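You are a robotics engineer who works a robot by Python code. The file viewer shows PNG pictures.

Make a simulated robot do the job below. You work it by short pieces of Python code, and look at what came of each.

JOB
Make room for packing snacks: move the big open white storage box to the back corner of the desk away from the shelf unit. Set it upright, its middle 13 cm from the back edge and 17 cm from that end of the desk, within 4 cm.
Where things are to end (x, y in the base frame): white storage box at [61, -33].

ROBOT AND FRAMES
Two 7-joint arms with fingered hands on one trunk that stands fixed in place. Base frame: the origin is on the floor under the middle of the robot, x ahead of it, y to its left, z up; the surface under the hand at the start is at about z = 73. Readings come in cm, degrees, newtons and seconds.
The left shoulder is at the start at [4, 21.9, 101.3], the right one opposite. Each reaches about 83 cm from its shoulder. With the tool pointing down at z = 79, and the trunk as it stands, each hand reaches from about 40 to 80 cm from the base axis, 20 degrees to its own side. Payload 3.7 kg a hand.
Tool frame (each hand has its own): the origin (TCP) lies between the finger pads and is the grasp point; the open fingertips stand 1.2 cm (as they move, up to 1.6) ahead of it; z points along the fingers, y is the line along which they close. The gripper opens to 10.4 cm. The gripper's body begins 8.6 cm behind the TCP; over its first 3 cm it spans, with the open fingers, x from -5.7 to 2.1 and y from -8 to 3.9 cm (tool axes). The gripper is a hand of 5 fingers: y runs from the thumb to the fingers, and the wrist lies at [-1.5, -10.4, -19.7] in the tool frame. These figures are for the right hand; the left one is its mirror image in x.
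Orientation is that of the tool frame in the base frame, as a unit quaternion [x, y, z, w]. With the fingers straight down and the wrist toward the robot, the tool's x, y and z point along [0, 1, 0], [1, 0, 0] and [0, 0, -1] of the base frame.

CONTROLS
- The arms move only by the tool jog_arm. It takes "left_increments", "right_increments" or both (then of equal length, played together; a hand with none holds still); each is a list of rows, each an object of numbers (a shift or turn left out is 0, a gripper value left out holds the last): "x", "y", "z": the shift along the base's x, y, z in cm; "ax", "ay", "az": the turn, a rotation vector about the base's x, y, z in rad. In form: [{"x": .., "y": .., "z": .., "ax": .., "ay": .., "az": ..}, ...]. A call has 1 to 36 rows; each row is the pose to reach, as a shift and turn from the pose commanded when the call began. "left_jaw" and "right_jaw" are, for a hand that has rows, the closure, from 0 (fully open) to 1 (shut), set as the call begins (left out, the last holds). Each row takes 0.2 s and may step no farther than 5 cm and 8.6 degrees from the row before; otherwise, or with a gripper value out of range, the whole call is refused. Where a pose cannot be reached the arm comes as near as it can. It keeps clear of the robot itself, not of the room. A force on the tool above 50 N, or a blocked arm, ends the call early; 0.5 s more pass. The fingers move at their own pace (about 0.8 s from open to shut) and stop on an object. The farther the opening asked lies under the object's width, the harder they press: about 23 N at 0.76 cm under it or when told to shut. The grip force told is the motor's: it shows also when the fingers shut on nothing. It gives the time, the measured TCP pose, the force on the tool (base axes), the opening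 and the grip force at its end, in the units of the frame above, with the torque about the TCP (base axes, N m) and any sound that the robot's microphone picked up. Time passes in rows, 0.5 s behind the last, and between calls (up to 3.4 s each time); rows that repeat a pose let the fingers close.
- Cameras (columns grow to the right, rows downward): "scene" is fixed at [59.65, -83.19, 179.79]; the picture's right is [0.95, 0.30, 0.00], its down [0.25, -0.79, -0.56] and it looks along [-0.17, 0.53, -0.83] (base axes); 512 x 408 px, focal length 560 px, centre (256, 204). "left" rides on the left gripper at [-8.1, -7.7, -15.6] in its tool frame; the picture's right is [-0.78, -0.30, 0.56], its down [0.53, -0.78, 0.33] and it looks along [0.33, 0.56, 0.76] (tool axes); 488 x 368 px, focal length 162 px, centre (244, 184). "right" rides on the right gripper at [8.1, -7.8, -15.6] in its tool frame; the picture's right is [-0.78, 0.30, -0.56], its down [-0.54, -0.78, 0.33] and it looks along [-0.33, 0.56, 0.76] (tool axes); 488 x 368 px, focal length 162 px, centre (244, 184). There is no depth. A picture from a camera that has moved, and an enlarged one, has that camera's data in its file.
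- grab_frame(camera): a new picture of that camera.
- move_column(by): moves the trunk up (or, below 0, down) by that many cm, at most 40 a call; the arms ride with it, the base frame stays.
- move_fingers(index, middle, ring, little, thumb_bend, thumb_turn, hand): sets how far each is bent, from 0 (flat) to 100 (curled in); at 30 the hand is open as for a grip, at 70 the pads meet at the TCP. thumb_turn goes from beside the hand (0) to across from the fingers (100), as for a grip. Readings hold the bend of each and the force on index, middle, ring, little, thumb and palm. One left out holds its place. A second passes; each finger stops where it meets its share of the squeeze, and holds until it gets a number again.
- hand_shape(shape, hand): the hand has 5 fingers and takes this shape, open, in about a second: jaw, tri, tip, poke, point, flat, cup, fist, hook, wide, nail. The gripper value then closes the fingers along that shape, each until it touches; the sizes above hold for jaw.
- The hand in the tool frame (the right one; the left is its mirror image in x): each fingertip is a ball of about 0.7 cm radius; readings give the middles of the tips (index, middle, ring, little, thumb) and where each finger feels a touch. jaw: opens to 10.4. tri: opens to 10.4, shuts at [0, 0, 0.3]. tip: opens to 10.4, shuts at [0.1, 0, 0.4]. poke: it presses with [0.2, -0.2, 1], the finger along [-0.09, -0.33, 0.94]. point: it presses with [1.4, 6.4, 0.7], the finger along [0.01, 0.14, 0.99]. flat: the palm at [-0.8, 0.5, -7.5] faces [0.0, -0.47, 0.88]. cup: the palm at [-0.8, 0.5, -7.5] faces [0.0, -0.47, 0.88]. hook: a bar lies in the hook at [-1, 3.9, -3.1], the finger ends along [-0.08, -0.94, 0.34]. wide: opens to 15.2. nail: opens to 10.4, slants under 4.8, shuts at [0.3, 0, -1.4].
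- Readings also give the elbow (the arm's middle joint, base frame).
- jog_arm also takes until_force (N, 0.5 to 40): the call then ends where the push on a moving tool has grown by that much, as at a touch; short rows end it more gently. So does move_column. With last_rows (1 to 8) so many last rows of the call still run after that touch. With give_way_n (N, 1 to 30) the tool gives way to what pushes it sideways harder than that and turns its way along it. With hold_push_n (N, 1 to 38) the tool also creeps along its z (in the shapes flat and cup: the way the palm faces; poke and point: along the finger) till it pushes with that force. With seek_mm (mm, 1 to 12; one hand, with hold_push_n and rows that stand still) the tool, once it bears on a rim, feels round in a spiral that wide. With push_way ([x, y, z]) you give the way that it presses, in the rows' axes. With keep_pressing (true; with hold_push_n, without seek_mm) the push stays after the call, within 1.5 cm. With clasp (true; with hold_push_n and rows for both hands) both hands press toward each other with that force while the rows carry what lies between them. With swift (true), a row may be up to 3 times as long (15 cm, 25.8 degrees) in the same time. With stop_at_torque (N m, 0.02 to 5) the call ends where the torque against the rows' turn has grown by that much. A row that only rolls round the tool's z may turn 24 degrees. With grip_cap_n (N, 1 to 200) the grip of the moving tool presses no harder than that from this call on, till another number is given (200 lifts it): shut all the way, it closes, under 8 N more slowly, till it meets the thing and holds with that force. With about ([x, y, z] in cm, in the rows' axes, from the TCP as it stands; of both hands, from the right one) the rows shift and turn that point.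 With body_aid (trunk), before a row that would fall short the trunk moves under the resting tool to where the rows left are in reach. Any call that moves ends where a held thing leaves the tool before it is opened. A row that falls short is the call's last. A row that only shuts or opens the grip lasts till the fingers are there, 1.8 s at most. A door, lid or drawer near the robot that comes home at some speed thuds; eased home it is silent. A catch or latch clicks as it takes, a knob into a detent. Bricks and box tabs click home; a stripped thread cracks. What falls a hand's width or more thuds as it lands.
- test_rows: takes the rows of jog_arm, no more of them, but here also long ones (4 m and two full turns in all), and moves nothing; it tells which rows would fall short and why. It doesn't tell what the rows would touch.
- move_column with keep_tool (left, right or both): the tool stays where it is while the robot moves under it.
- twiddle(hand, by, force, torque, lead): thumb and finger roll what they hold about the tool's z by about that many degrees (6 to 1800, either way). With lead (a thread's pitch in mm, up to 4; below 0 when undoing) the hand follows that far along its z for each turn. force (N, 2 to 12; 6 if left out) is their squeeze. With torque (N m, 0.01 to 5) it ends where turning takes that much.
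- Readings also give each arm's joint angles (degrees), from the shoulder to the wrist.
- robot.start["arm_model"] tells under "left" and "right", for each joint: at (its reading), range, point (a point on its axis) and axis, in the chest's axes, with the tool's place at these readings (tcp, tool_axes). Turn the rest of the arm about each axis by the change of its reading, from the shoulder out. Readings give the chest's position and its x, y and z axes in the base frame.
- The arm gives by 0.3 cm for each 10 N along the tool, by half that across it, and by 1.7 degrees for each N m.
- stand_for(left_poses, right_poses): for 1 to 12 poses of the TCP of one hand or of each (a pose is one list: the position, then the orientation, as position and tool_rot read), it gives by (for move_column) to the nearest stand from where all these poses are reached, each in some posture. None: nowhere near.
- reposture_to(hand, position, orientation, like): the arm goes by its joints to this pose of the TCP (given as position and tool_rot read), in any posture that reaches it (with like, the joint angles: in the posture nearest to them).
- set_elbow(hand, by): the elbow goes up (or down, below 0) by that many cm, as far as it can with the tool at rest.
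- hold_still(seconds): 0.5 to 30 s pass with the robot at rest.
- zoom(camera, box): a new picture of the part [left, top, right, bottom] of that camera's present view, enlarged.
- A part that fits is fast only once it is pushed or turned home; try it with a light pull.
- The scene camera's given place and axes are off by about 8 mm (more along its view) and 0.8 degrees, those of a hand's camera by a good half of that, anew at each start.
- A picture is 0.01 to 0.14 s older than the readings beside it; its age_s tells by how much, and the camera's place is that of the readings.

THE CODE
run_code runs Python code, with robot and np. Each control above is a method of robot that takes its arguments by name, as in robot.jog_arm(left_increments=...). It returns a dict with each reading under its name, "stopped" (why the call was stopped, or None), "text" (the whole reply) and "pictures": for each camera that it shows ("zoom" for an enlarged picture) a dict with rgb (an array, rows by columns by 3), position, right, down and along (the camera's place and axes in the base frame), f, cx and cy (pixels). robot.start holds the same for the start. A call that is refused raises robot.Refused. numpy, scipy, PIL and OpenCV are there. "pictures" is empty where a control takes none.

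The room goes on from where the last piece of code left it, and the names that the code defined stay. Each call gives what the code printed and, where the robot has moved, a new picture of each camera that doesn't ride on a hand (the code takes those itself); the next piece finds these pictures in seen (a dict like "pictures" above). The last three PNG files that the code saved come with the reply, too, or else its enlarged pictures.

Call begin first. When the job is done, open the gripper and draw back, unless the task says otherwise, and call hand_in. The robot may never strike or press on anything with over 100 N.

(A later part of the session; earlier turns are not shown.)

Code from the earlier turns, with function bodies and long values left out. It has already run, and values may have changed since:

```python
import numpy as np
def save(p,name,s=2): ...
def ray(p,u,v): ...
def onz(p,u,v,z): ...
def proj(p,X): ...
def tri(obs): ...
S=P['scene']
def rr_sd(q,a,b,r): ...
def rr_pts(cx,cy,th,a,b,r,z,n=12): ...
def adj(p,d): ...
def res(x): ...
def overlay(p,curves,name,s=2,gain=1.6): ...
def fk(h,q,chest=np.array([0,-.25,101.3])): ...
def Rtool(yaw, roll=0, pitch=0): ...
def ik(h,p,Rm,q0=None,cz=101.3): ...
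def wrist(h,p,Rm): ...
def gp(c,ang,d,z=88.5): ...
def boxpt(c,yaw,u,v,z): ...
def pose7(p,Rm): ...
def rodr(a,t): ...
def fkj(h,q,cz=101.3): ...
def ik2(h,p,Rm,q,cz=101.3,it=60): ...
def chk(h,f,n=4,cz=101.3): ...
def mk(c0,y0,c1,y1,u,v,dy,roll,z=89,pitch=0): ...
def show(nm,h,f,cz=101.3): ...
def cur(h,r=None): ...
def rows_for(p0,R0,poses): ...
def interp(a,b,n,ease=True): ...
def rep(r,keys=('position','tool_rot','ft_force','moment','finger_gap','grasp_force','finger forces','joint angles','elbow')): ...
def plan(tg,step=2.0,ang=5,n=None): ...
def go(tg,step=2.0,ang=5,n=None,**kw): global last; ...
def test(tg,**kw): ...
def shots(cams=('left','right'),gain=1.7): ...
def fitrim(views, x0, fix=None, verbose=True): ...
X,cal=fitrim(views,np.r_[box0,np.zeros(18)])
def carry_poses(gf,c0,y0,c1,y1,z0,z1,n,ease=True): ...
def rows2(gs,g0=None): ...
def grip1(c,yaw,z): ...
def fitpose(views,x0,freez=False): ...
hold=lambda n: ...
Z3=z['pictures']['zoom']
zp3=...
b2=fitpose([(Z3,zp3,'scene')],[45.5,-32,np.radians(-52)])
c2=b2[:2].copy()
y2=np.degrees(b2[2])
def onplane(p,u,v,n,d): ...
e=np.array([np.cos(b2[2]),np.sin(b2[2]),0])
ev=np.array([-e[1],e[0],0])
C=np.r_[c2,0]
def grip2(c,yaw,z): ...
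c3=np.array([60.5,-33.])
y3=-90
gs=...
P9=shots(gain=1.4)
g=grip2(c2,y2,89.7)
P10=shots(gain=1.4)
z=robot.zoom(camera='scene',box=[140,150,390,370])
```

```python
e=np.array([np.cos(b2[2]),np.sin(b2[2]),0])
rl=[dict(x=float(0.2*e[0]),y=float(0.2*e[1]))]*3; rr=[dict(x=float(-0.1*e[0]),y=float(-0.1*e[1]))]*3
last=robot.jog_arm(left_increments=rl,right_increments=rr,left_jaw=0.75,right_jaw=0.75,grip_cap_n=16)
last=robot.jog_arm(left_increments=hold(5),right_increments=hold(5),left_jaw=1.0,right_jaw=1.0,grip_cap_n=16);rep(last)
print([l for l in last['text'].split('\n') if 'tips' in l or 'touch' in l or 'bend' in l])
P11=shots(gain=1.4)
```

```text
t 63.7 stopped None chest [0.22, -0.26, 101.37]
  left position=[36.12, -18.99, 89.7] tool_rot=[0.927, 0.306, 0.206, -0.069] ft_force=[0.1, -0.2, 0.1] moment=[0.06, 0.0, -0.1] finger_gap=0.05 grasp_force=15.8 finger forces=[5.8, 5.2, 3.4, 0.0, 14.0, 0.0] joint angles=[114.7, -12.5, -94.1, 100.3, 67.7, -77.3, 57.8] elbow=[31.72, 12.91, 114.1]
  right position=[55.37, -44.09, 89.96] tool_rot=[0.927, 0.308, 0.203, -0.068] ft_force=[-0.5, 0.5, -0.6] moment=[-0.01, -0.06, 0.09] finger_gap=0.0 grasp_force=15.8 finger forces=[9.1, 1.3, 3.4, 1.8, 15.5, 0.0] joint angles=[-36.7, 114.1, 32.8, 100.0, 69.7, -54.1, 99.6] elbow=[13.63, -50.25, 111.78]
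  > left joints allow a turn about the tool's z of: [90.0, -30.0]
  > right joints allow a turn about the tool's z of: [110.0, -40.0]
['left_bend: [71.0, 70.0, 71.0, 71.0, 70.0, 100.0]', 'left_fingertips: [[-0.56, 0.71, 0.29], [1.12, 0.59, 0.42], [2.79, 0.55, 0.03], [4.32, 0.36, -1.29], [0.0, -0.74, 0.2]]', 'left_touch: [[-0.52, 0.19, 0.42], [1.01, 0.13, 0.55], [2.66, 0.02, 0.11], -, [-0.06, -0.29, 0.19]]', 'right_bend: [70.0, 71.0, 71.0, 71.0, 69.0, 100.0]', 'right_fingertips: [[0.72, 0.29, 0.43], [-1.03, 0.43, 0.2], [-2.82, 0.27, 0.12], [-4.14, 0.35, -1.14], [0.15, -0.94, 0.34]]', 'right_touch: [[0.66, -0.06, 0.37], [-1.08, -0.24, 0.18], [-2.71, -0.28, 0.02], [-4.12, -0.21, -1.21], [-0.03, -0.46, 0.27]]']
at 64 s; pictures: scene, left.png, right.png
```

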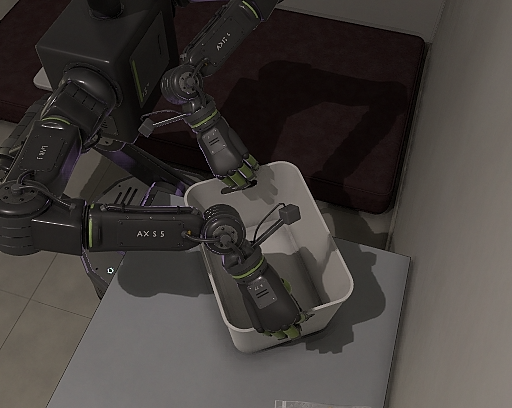

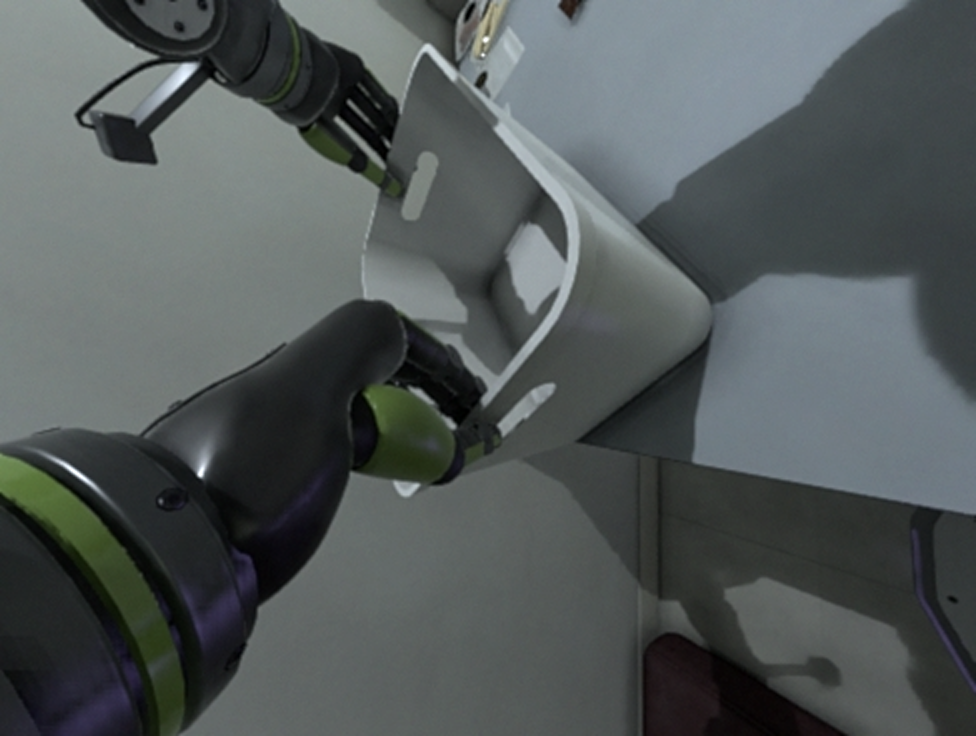

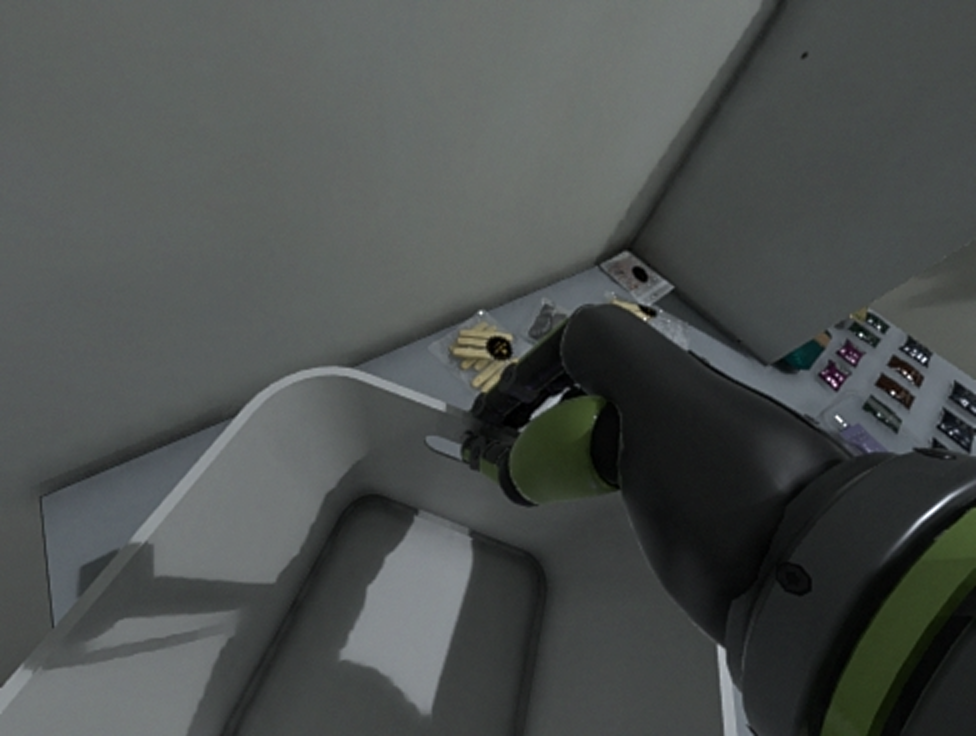

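```python
up=[{'z':z} for z in (0.3,0.7,1.2,1.8,2.4,3.0,3.4,3.5,3.5,3.5)]
last=robot.jog_arm(left_increments=up,right_increments=up);rep(last)
def okay(): return last['stopped'] is None and max(np.linalg.norm(last[h+'_ft_force']) for h in ('left','right'))<14 and min(last[h+'_finger forces'][4] for h in ('left','right'))>7
cA=np.array([57.,-33.]);yA=-90
if okay():
    rows=rows2(carry_poses(grip2,c2,y2,cA,yA,93.2,93.2,26),grip2(c2,y2,93.2))
    t=robot.test_rows(**rows)['text'];print(t)
    if t.startswith('every row'):
        last=robot.jog_arm(**rows);rep(last)
P12=shots(gain=1.4)
z=robot.zoom(camera='scene',box=[200,160,480,408]);Z4=z['pictures']['zoom']; overlay(cal(Z4,'scene'),[rr_pts(*cA,np.radians(yA),*X[3:6],X[6]+3.5,n=20)],'z.png',gain=1.5)
```

```text
t 66.1 stopped None chest [0.11, -0.24, 101.26]
  left position=[36.13, -18.99, 92.95] tool_rot=[0.927, 0.306, 0.206, -0.069] ft_force=[-0.3, -0.6, -1.8] moment=[0.01, 0.01, -0.12] finger_gap=0.0 grasp_force=16.2 finger forces=[5.6, 5.4, 2.9, 0.1, 13.4, 0.1] joint angles=[115.9, -11.3, -88.9, 98.5, 70.5, -80.6, 53.3] elbow=[31.61, 13.63, 114.65]
  right position=[55.32, -44.01, 93.67] tool_rot=[0.927, 0.306, 0.205, -0.068] ft_force=[-0.6, 1.1, -1.4] moment=[-0.03, 0.01, 0.05] finger_gap=0.0 grasp_force=16.4 finger forces=[11.7, 1.0, 2.8, 1.3, 17.4, 0.0] joint angles=[-32.7, 115.2, 34.0, 98.3, 74.8, -57.9, 95.3] elbow=[13.25, -50.14, 112.55]
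  > left joints allow a turn about the tool's z of: [90.0, -30.0]
  > right joints allow a turn about the tool's z of: [110.0, -50.0]
every row is in reach
left fingertips at the last pose, as now bent (base frame): [[56.6, -17.9, 92.6], [58.2, -17.8, 93.2], [59.4, -17.7, 94.3], [60.4, -17.6, 96.1], [57.1, -16.5, 92.9]]
right fingertips at the last pose, as now bent (base frame): [[58.6, -49.0, 93.6], [56.6, -49.1, 92.9], [54.9, -48.9, 92.4], [53.2, -49.0, 92.9], [57.7, -47.7, 93.4]]
t 71.7 stopped None chest [0.16, -0.3, 101.18]
  left position=[57.0, -17.22, 93.12] tool_rot=[0.976, 0.0, 0.216, 0.002] ft_force=[0.3, 3.2, -2.7] moment=[-0.02, 0.0, 0.0] finger_gap=0.0 grasp_force=15.8 finger forces=[5.5, 4.7, 0.7, 0.0, 14.5, 0.0] joint angles=[100.1, -2.7, -84.7, 59.7, 94.3, -55.3, -34.6] elbow=[35.45, 18.32, 107.03]
  right position=[57.44, -48.63, 93.37] tool_rot=[0.977, 0.002, 0.213, 0.001] ft_force=[-0.3, -3.6, -2.1] moment=[-0.05, -0.01, 0.19] finger_gap=0.0 grasp_force=15.9 finger forces=[10.3, 1.6, 4.2, 2.3, 14.7, 0.0] joint angles=[-42.9, 129.9, 35.2, 85.6, 74.9, -74.6, 127.5] elbow=[19.73, -45.65, 115.68]
  > left joints allow a turn about the tool's z of: [30.0, -110.0]
  > right joints allow a turn about the tool's z of: [70.0, -80.0]
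at 72 s; pictures: scene, left.png, right.png, z.png
```

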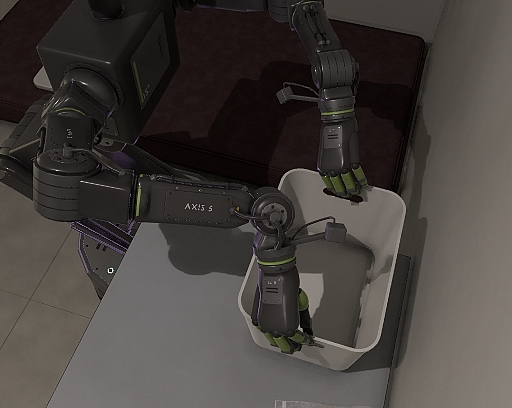

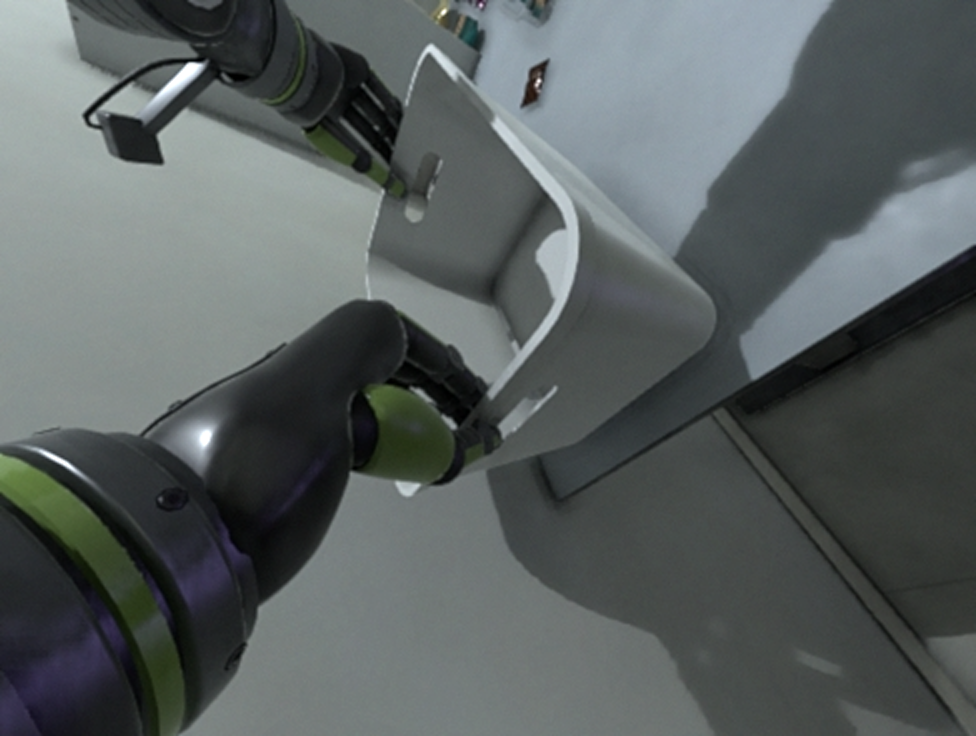

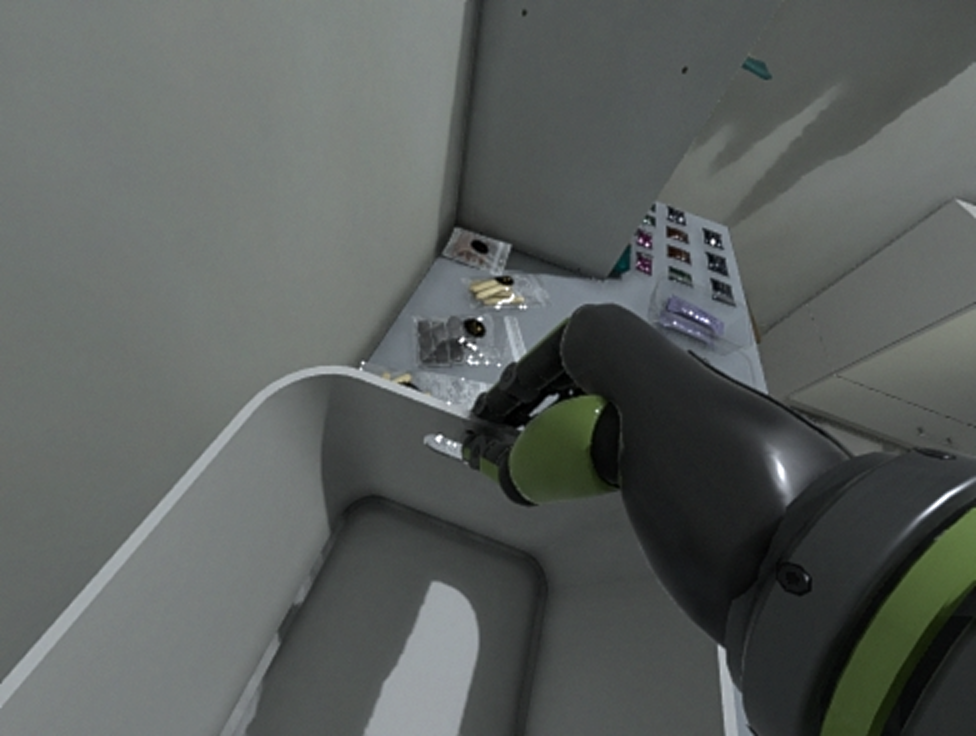

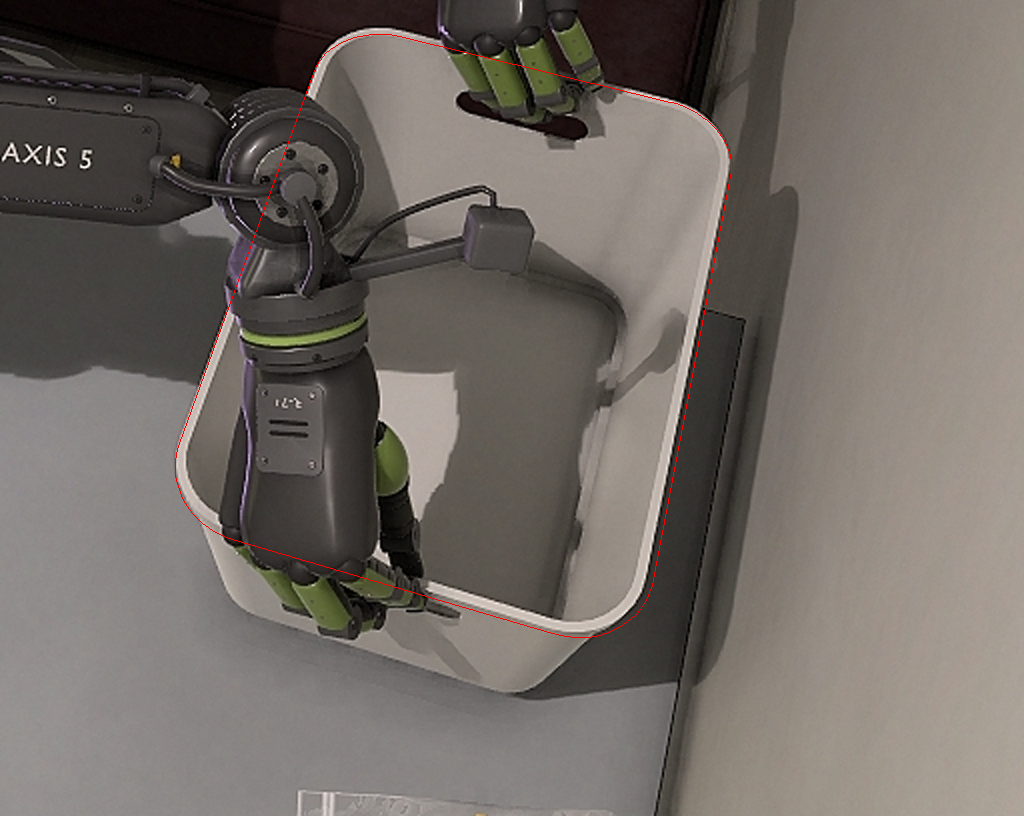

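```python
ts=(0.05,0.15,0.3,0.45,0.6,0.75,0.88,0.96,1,1)
rw=[{'x':3.9*t,'y':-0.2*t} for t in ts]
print(robot.test_rows(left_increments=rw,right_increments=rw)['text'].split('\n')[0])
last=robot.jog_arm(left_increments=rw,right_increments=rw,until_force=8);rep(last)
if okay():
    dn=[{'z':-z} for z in (0.4,0.9,1.4,1.9,2.3,2.7,3.0,3.2,3.35,3.45,3.5,3.5,3.5)]
    last=robot.jog_arm(left_increments=dn,right_increments=dn,until_force=6);rep(last)
z=robot.zoom(camera='scene',box=[200,160,480,408]);Z4=z['pictures']['zoom']; overlay(cal(Z4,'scene'),[rr_pts(61,-33,np.radians(-90),*X[3:7],n=20)],'z.png',gain=1.5)
```

```text
every row is in reach
t 74.0 stopped None chest [0.2, -0.3, 101.21]
  left position=[61.03, -17.44, 93.12] tool_rot=[0.977, 0.0, 0.215, 0.002] ft_force=[0.2, 3.3, -0.8] moment=[-0.03, -0.01, -0.08] finger_gap=0.0 grasp_force=15.9 finger forces=[5.9, 4.9, 0.7, 0.1, 14.0, 0.0] joint angles=[98.4, -9.2, -81.1, 42.4, 97.2, -57.7, -47.6] elbow=[34.63, 14.9, 105.75]
  right position=[61.38, -48.94, 93.58] tool_rot=[0.977, -0.002, 0.213, 0.002] ft_force=[0.1, -2.1, -2.4] moment=[0.02, -0.04, 0.04] finger_gap=0.0 grasp_force=16.4 finger forces=[11.3, 2.0, 2.3, 1.4, 14.5, 0.0] joint angles=[-49.4, 135.8, 37.6, 73.8, 78.7, -71.8, 123.4] elbow=[22.83, -43.37, 115.52]
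  > left joints allow a turn about the tool's z of: [10.0, -110.0]
  > right joints allow a turn about the tool's z of: [40.0, -80.0]
t 77.0 stopped None chest [0.2, -0.3, 101.21]
  left position=[60.9, -17.34, 89.6] tool_rot=[0.977, 0.0, 0.215, 0.002] ft_force=[0.0, 2.5, -1.2] moment=[0.03, -0.01, -0.06] finger_gap=0.0 grasp_force=15.8 finger forces=[6.2, 4.8, 1.0, 0.1, 15.1, 0.1] joint angles=[94.9, -7.8, -82.4, 45.9, 94.5, -54.7, -45.9] elbow=[34.86, 15.6, 104.22]
  right position=[61.35, -48.95, 89.98] tool_rot=[0.977, -0.002, 0.212, 0.003] ft_force=[0.4, -3.4, -1.8] moment=[-0.01, -0.01, 0.01] finger_gap=0.0 grasp_force=16.2 finger forces=[12.6, 2.0, 2.3, 1.0, 15.0, 0.0] joint angles=[-52.4, 135.3, 36.5, 75.5, 76.5, -69.1, 127.5] elbow=[23.56, -43.59, 113.83]
  > left joints allow a turn about the tool's z of: [10.0, -110.0]
  > right joints allow a turn about the tool's z of: [40.0, -160.0]
at 77 s; pictures: scene, z.png
```

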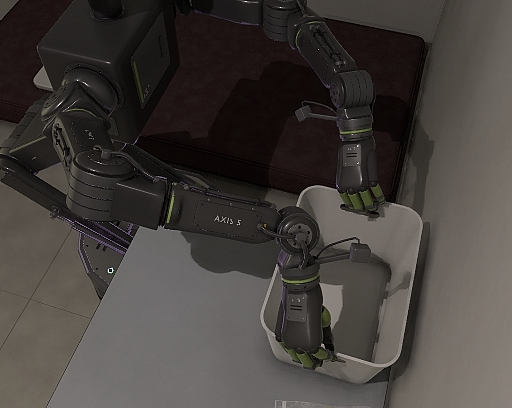

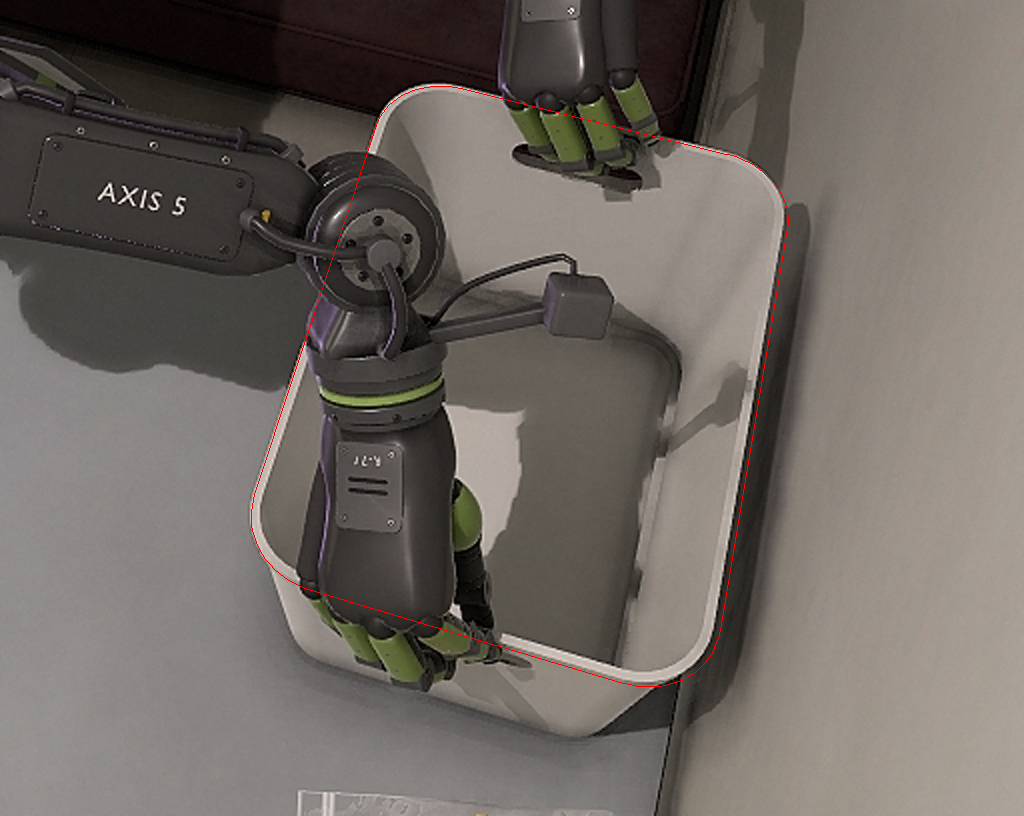

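```python
for i in range(5):
    dn=[{'z':-z} for z in (0.1,0.2,0.2,0.2,0.2)]
    last=robot.jog_arm(left_increments=dn,right_increments=dn,until_force=6)
    fz=[last[h+'_ft_force'][2] for h in ('left','right')];print(fz,last['left_position'],last['right_position'],last['stopped'])
    if sum(fz)>0.5 or last['stopped']: break
rep(last)
```

```text
[-0.3, 0.2] [60.93, -17.33, 89.55] [61.53, -48.92, 89.96] None
[4.3, 3.6] [60.92, -17.43, 89.61] [61.52, -48.93, 89.94] None
t 79.3 stopped None chest [0.17, -0.17, 101.26]
  left position=[60.92, -17.43, 89.61] tool_rot=[0.976, 0.001, 0.217, 0.003] ft_force=[1.4, 1.9, 4.3] moment=[-0.03, -0.03, -0.06] finger_gap=0.0 grasp_force=16.3 finger forces=[7.0, 5.2, 1.2, 0.1, 15.4, 0.1] joint angles=[94.6, -7.8, -82.5, 46.1, 94.2, -54.4, -45.8] elbow=[34.9, 15.64, 104.1]
  right position=[61.52, -48.93, 89.94] tool_rot=[0.977, -0.002, 0.214, 0.001] ft_force=[0.7, -0.9, 3.6] moment=[0.04, 0.02, 0.08] finger_gap=0.0 grasp_force=15.8 finger forces=[12.3, 2.0, 2.4, 0.9, 16.4, 0.1] joint angles=[-52.6, 135.2, 36.4, 75.5, 76.4, -68.8, 127.6] elbow=[23.3, -43.29, 114.45]
  > left joints allow a turn about the tool's z of: [10.0, -110.0]
  > right joints allow a turn about the tool's z of: [40.0, -160.0]
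at 79 s; pictures: scene
```

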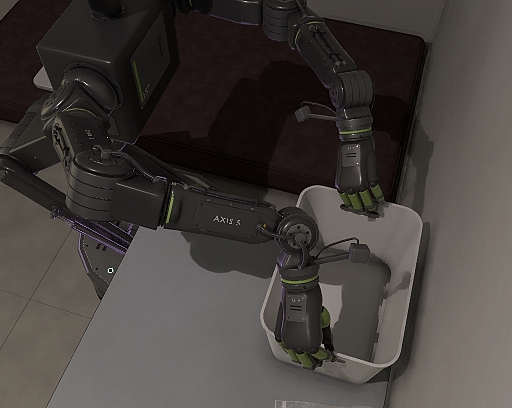

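```python
u=[{'z':0.1},{'z':0.15},{'z':0.15}]
last=robot.jog_arm(left_increments=u,right_increments=u)
last=robot.jog_arm(left_increments=hold(3),right_increments=hold(3),left_jaw=0.8,right_jaw=0.8)
last=robot.jog_arm(left_increments=hold(3),right_increments=hold(3),left_jaw=0.35,right_jaw=0.35);rep(last)
tg={}
for h in ('left','right'):
    p,Rm=cur(h);d=-Rm[:,2];tg[h]=(p+d*(11/d[2]),Rm)
test(tg,step=1.2)
go(tg,step=1.2,until_force=5)
```

```text
t 83.8 stopped None chest [0.21, -0.22, 101.26]
  left position=[60.77, -17.44, 89.49] tool_rot=[0.976, 0.001, 0.216, 0.003] ft_force=[-0.6, -0.2, -0.3] moment=[-0.03, 0.02, 0.0] finger_gap=6.6 grasp_force=0.1 finger forces=[0.0, 0.0, 0.0, 0.1, 0.0, 0.0] joint angles=[94.8, -8.0, -82.3, 45.8, 94.4, -54.7, -45.9] elbow=[35.31, 15.43, 104.1]
  right position=[61.48, -48.97, 89.97] tool_rot=[0.977, -0.002, 0.214, 0.001] ft_force=[-0.5, 0.0, 0.1] moment=[-0.04, -0.01, 0.04] finger_gap=6.71 grasp_force=0.0 finger forces=[0.0, 0.0, 0.1, 0.1, 0.1, 0.0] joint angles=[-52.4, 135.2, 36.4, 75.7, 76.4, -69.0, 127.7] elbow=[23.3, -43.29, 114.45]
  > left joints allow a turn about the tool's z of: [10.0, -110.0]
  > right joints allow a turn about the tool's z of: [40.0, -160.0]
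every row is in reach
left fingertips at the last pose, as now bent (base frame): [[55.4, -21.3, 99.8], [56.9, -21.4, 100.5], [58.2, -21.5, 101.6], [59.0, -21.6, 103.4], [55.9, -13.1, 100.1]]
right fingertips at the last pose, as now bent (base frame): [[57.0, -53.0, 100.7], [55.5, -52.9, 100.0], [53.9, -53.0, 99.7], [51.9, -53.1, 100.2], [56.5, -44.7, 100.5]]
t 89.1 stopped None chest [0.14, -0.26, 101.02]
  left position=[55.81, -17.39, 100.52] tool_rot=[0.976, 0.001, 0.216, 0.002] ft_force=[-0.3, 0.4, -0.3] moment=[0.01, -0.03, -0.01] finger_gap=6.6 grasp_force=0.0 finger forces=[0.2, 0.0, 0.1, 0.1, 0.0, 0.0] joint angles=[107.7, -4.3, -82.1, 55.7, 99.9, -61.2, -35.5] elbow=[33.71, 17.52, 111.32]
  right position=[56.27, -48.96, 100.79] tool_rot=[0.977, -0.002, 0.214, 0.001] ft_force=[0.1, 0.4, -0.3] moment=[0.04, -0.02, 0.03] finger_gap=6.71 grasp_force=0.1 finger forces=[0.0, 0.0, 0.0, 0.1, 0.1, 0.0] joint angles=[-35.4, 131.2, 36.4, 82.2, 79.9, -80.6, 119.7] elbow=[17.74, -45.0, 117.73]
  > left joints allow a turn about the tool's z of: [20.0, -110.0]
  > right joints allow a turn about the tool's z of: [60.0, -170.0]
at 89 s; pictures: scene
```

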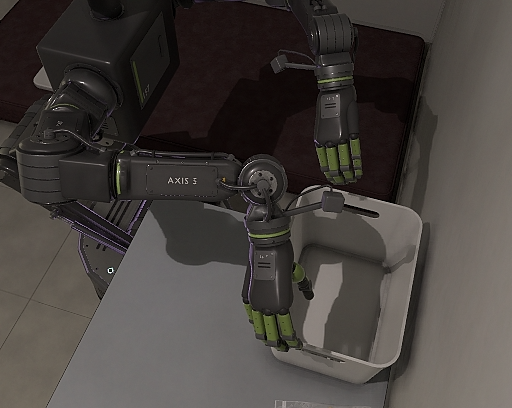

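```python
tg={'left':(np.array([42,0,104.]),Rtool(-70,15)),'right':(np.array([36,-44,103.]),Rtool(0,0))}
t=robot.test_rows(**plan(tg,step=1.5,ang=4))['text'];print(t)
if t.startswith('every row'): go(tg,step=1.5,ang=4,left_jaw=0.0,right_jaw=0.0)
z=robot.zoom(camera='scene',box=[200,160,480,408]);Z5=z['pictures']['zoom']; overlay(Z5,[],'z.png',gain=1.5)
P13=shots(gain=1.4)
for c in ('left','right'): overlay(cal(P13[c],c),[rr_pts(61,-33,np.radians(-90),*X[3:7],n=20)],c+'.png',gain=1.4)
```

```text
every row is in reach
left fingertips at the last pose, as now bent (base frame): [[42.9, -3.9, 103.3], [44.5, -3.4, 103.8], [45.9, -3.0, 104.6], [46.9, -2.7, 106.2], [40.6, 4.0, 103.6]]
right fingertips at the last pose, as now bent (base frame): [[40.2, -43.3, 102.7], [40.1, -45.0, 102.6], [40.2, -46.6, 103.0], [40.4, -48.2, 104.3], [31.9, -43.9, 102.7]]
t 95.1 stopped None chest [0.01, -0.15, 101.16]
  left position=[42.02, 0.16, 103.73] tool_rot=[0.977, 0.17, 0.128, -0.023] ft_force=[0.2, -0.3, 0.2] moment=[0.01, -0.01, 0.03] finger_gap=10.11 grasp_force=0.0 finger forces=[0.0, 0.0, 0.0, 0.0, 0.0, 0.0] joint angles=[119.1, 30.6, -82.0, 105.3, 101.8, -69.5, 6.3] elbow=[28.31, 36.17, 115.25]
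  right position=[35.92, -44.13, 103.15] tool_rot=[0.705, 0.709, 0.001, 0.0] ft_force=[-0.1, 0.5, 0.7] moment=[-0.01, 0.01, 0.0] finger_gap=9.64 grasp_force=0.1 finger forces=[0.0, 0.0, 0.0, 0.0, 0.0, 0.0] joint angles=[6.7, 91.0, 38.2, 109.6, 93.6, -96.9, 20.2] elbow=[5.46, -53.27, 103.2]
  > left joints allow a turn about the tool's z of: [130.0, -180.0]
  > right joints allow a turn about the tool's z of: [150.0, -120.0]
at 97 s; pictures: scene, z.png, left.png, right.png
```

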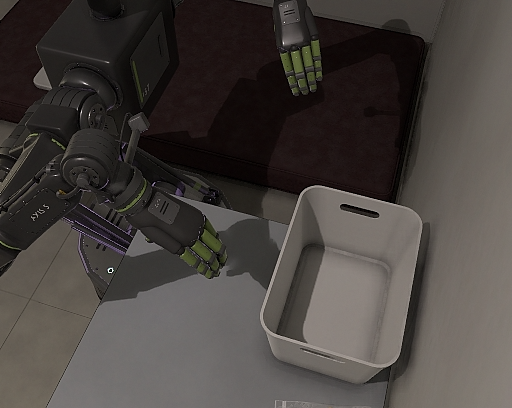

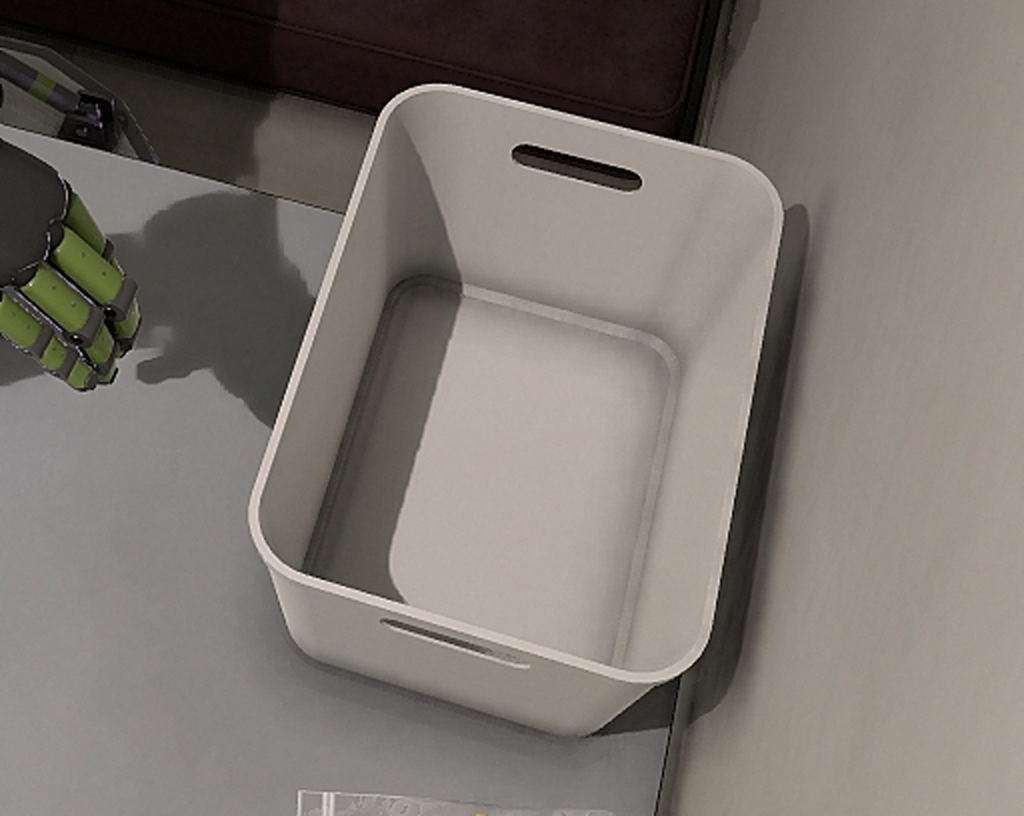

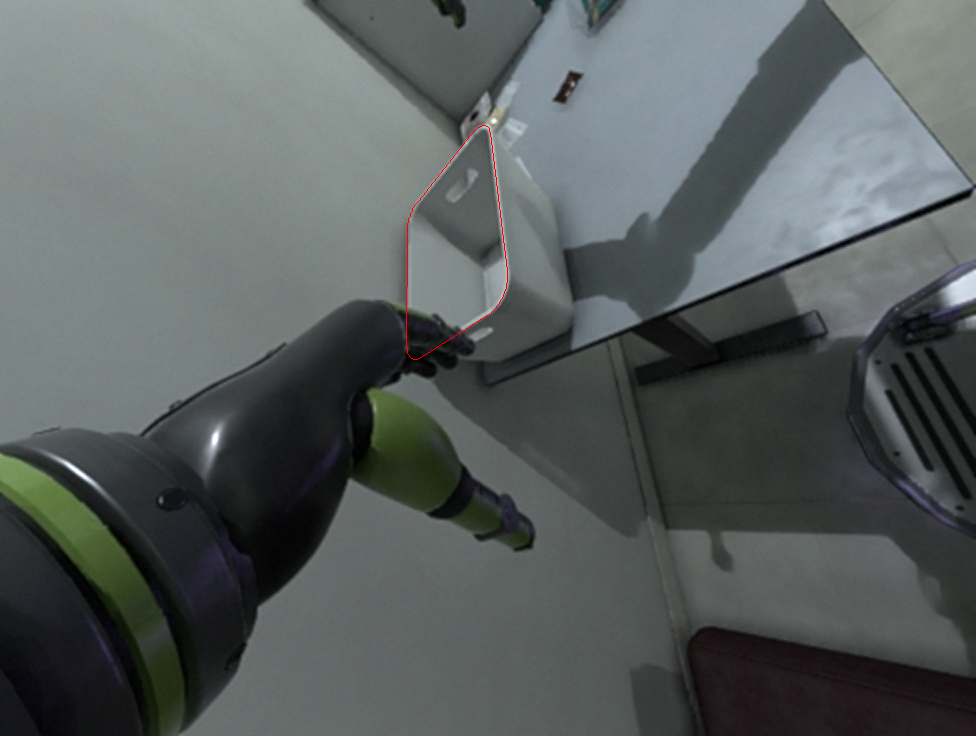

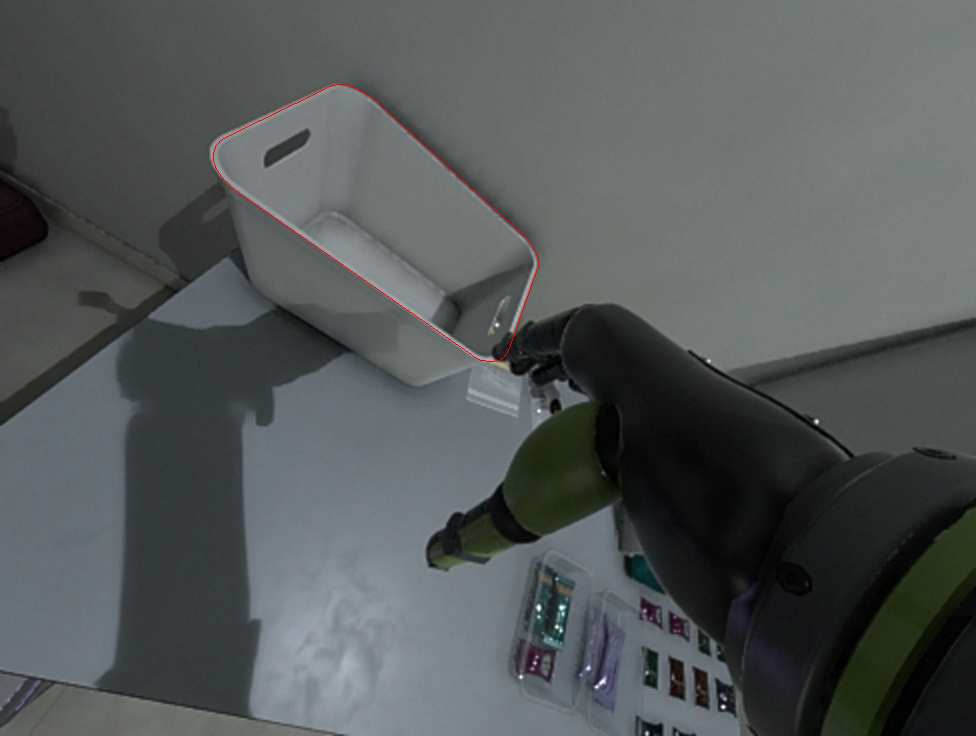

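```python
zp5=np.array([(440,84),(590,119),(730,155),(770,180),(783,215),(750,420),(710,635),(688,670),(645,683),(450,627),(295,580),(262,552),(248,515),(310,322),(378,120),(402,93)])/2
bf=fitpose([(Z5,zp5,'scene')],[61,-33,-np.pi/2])
corner=onz(cal(S,'scene'),411,257,73);print('desk corner',corner,'from back',corner[0]-bf[0],'from end',corner[1]-bf[1])
```

```text
pose [ 60.79 -32.87] -90.48012592582431 [] res [-0.1 -0.  -0.1 -0.  -0.2 -0.1 -0.1  0.  -0.  -0.1 -0.  -0.1 -0.1 -0.1
 -0.1 -0.1]
desk corner [ 74.14 -15.52  73.  ] from back 13.344005080578398 from end 17.34837789558975
at 97 s; pictures: none, as the robot has not moved
```

Request:
hand_in()

```text
Handed in.
```

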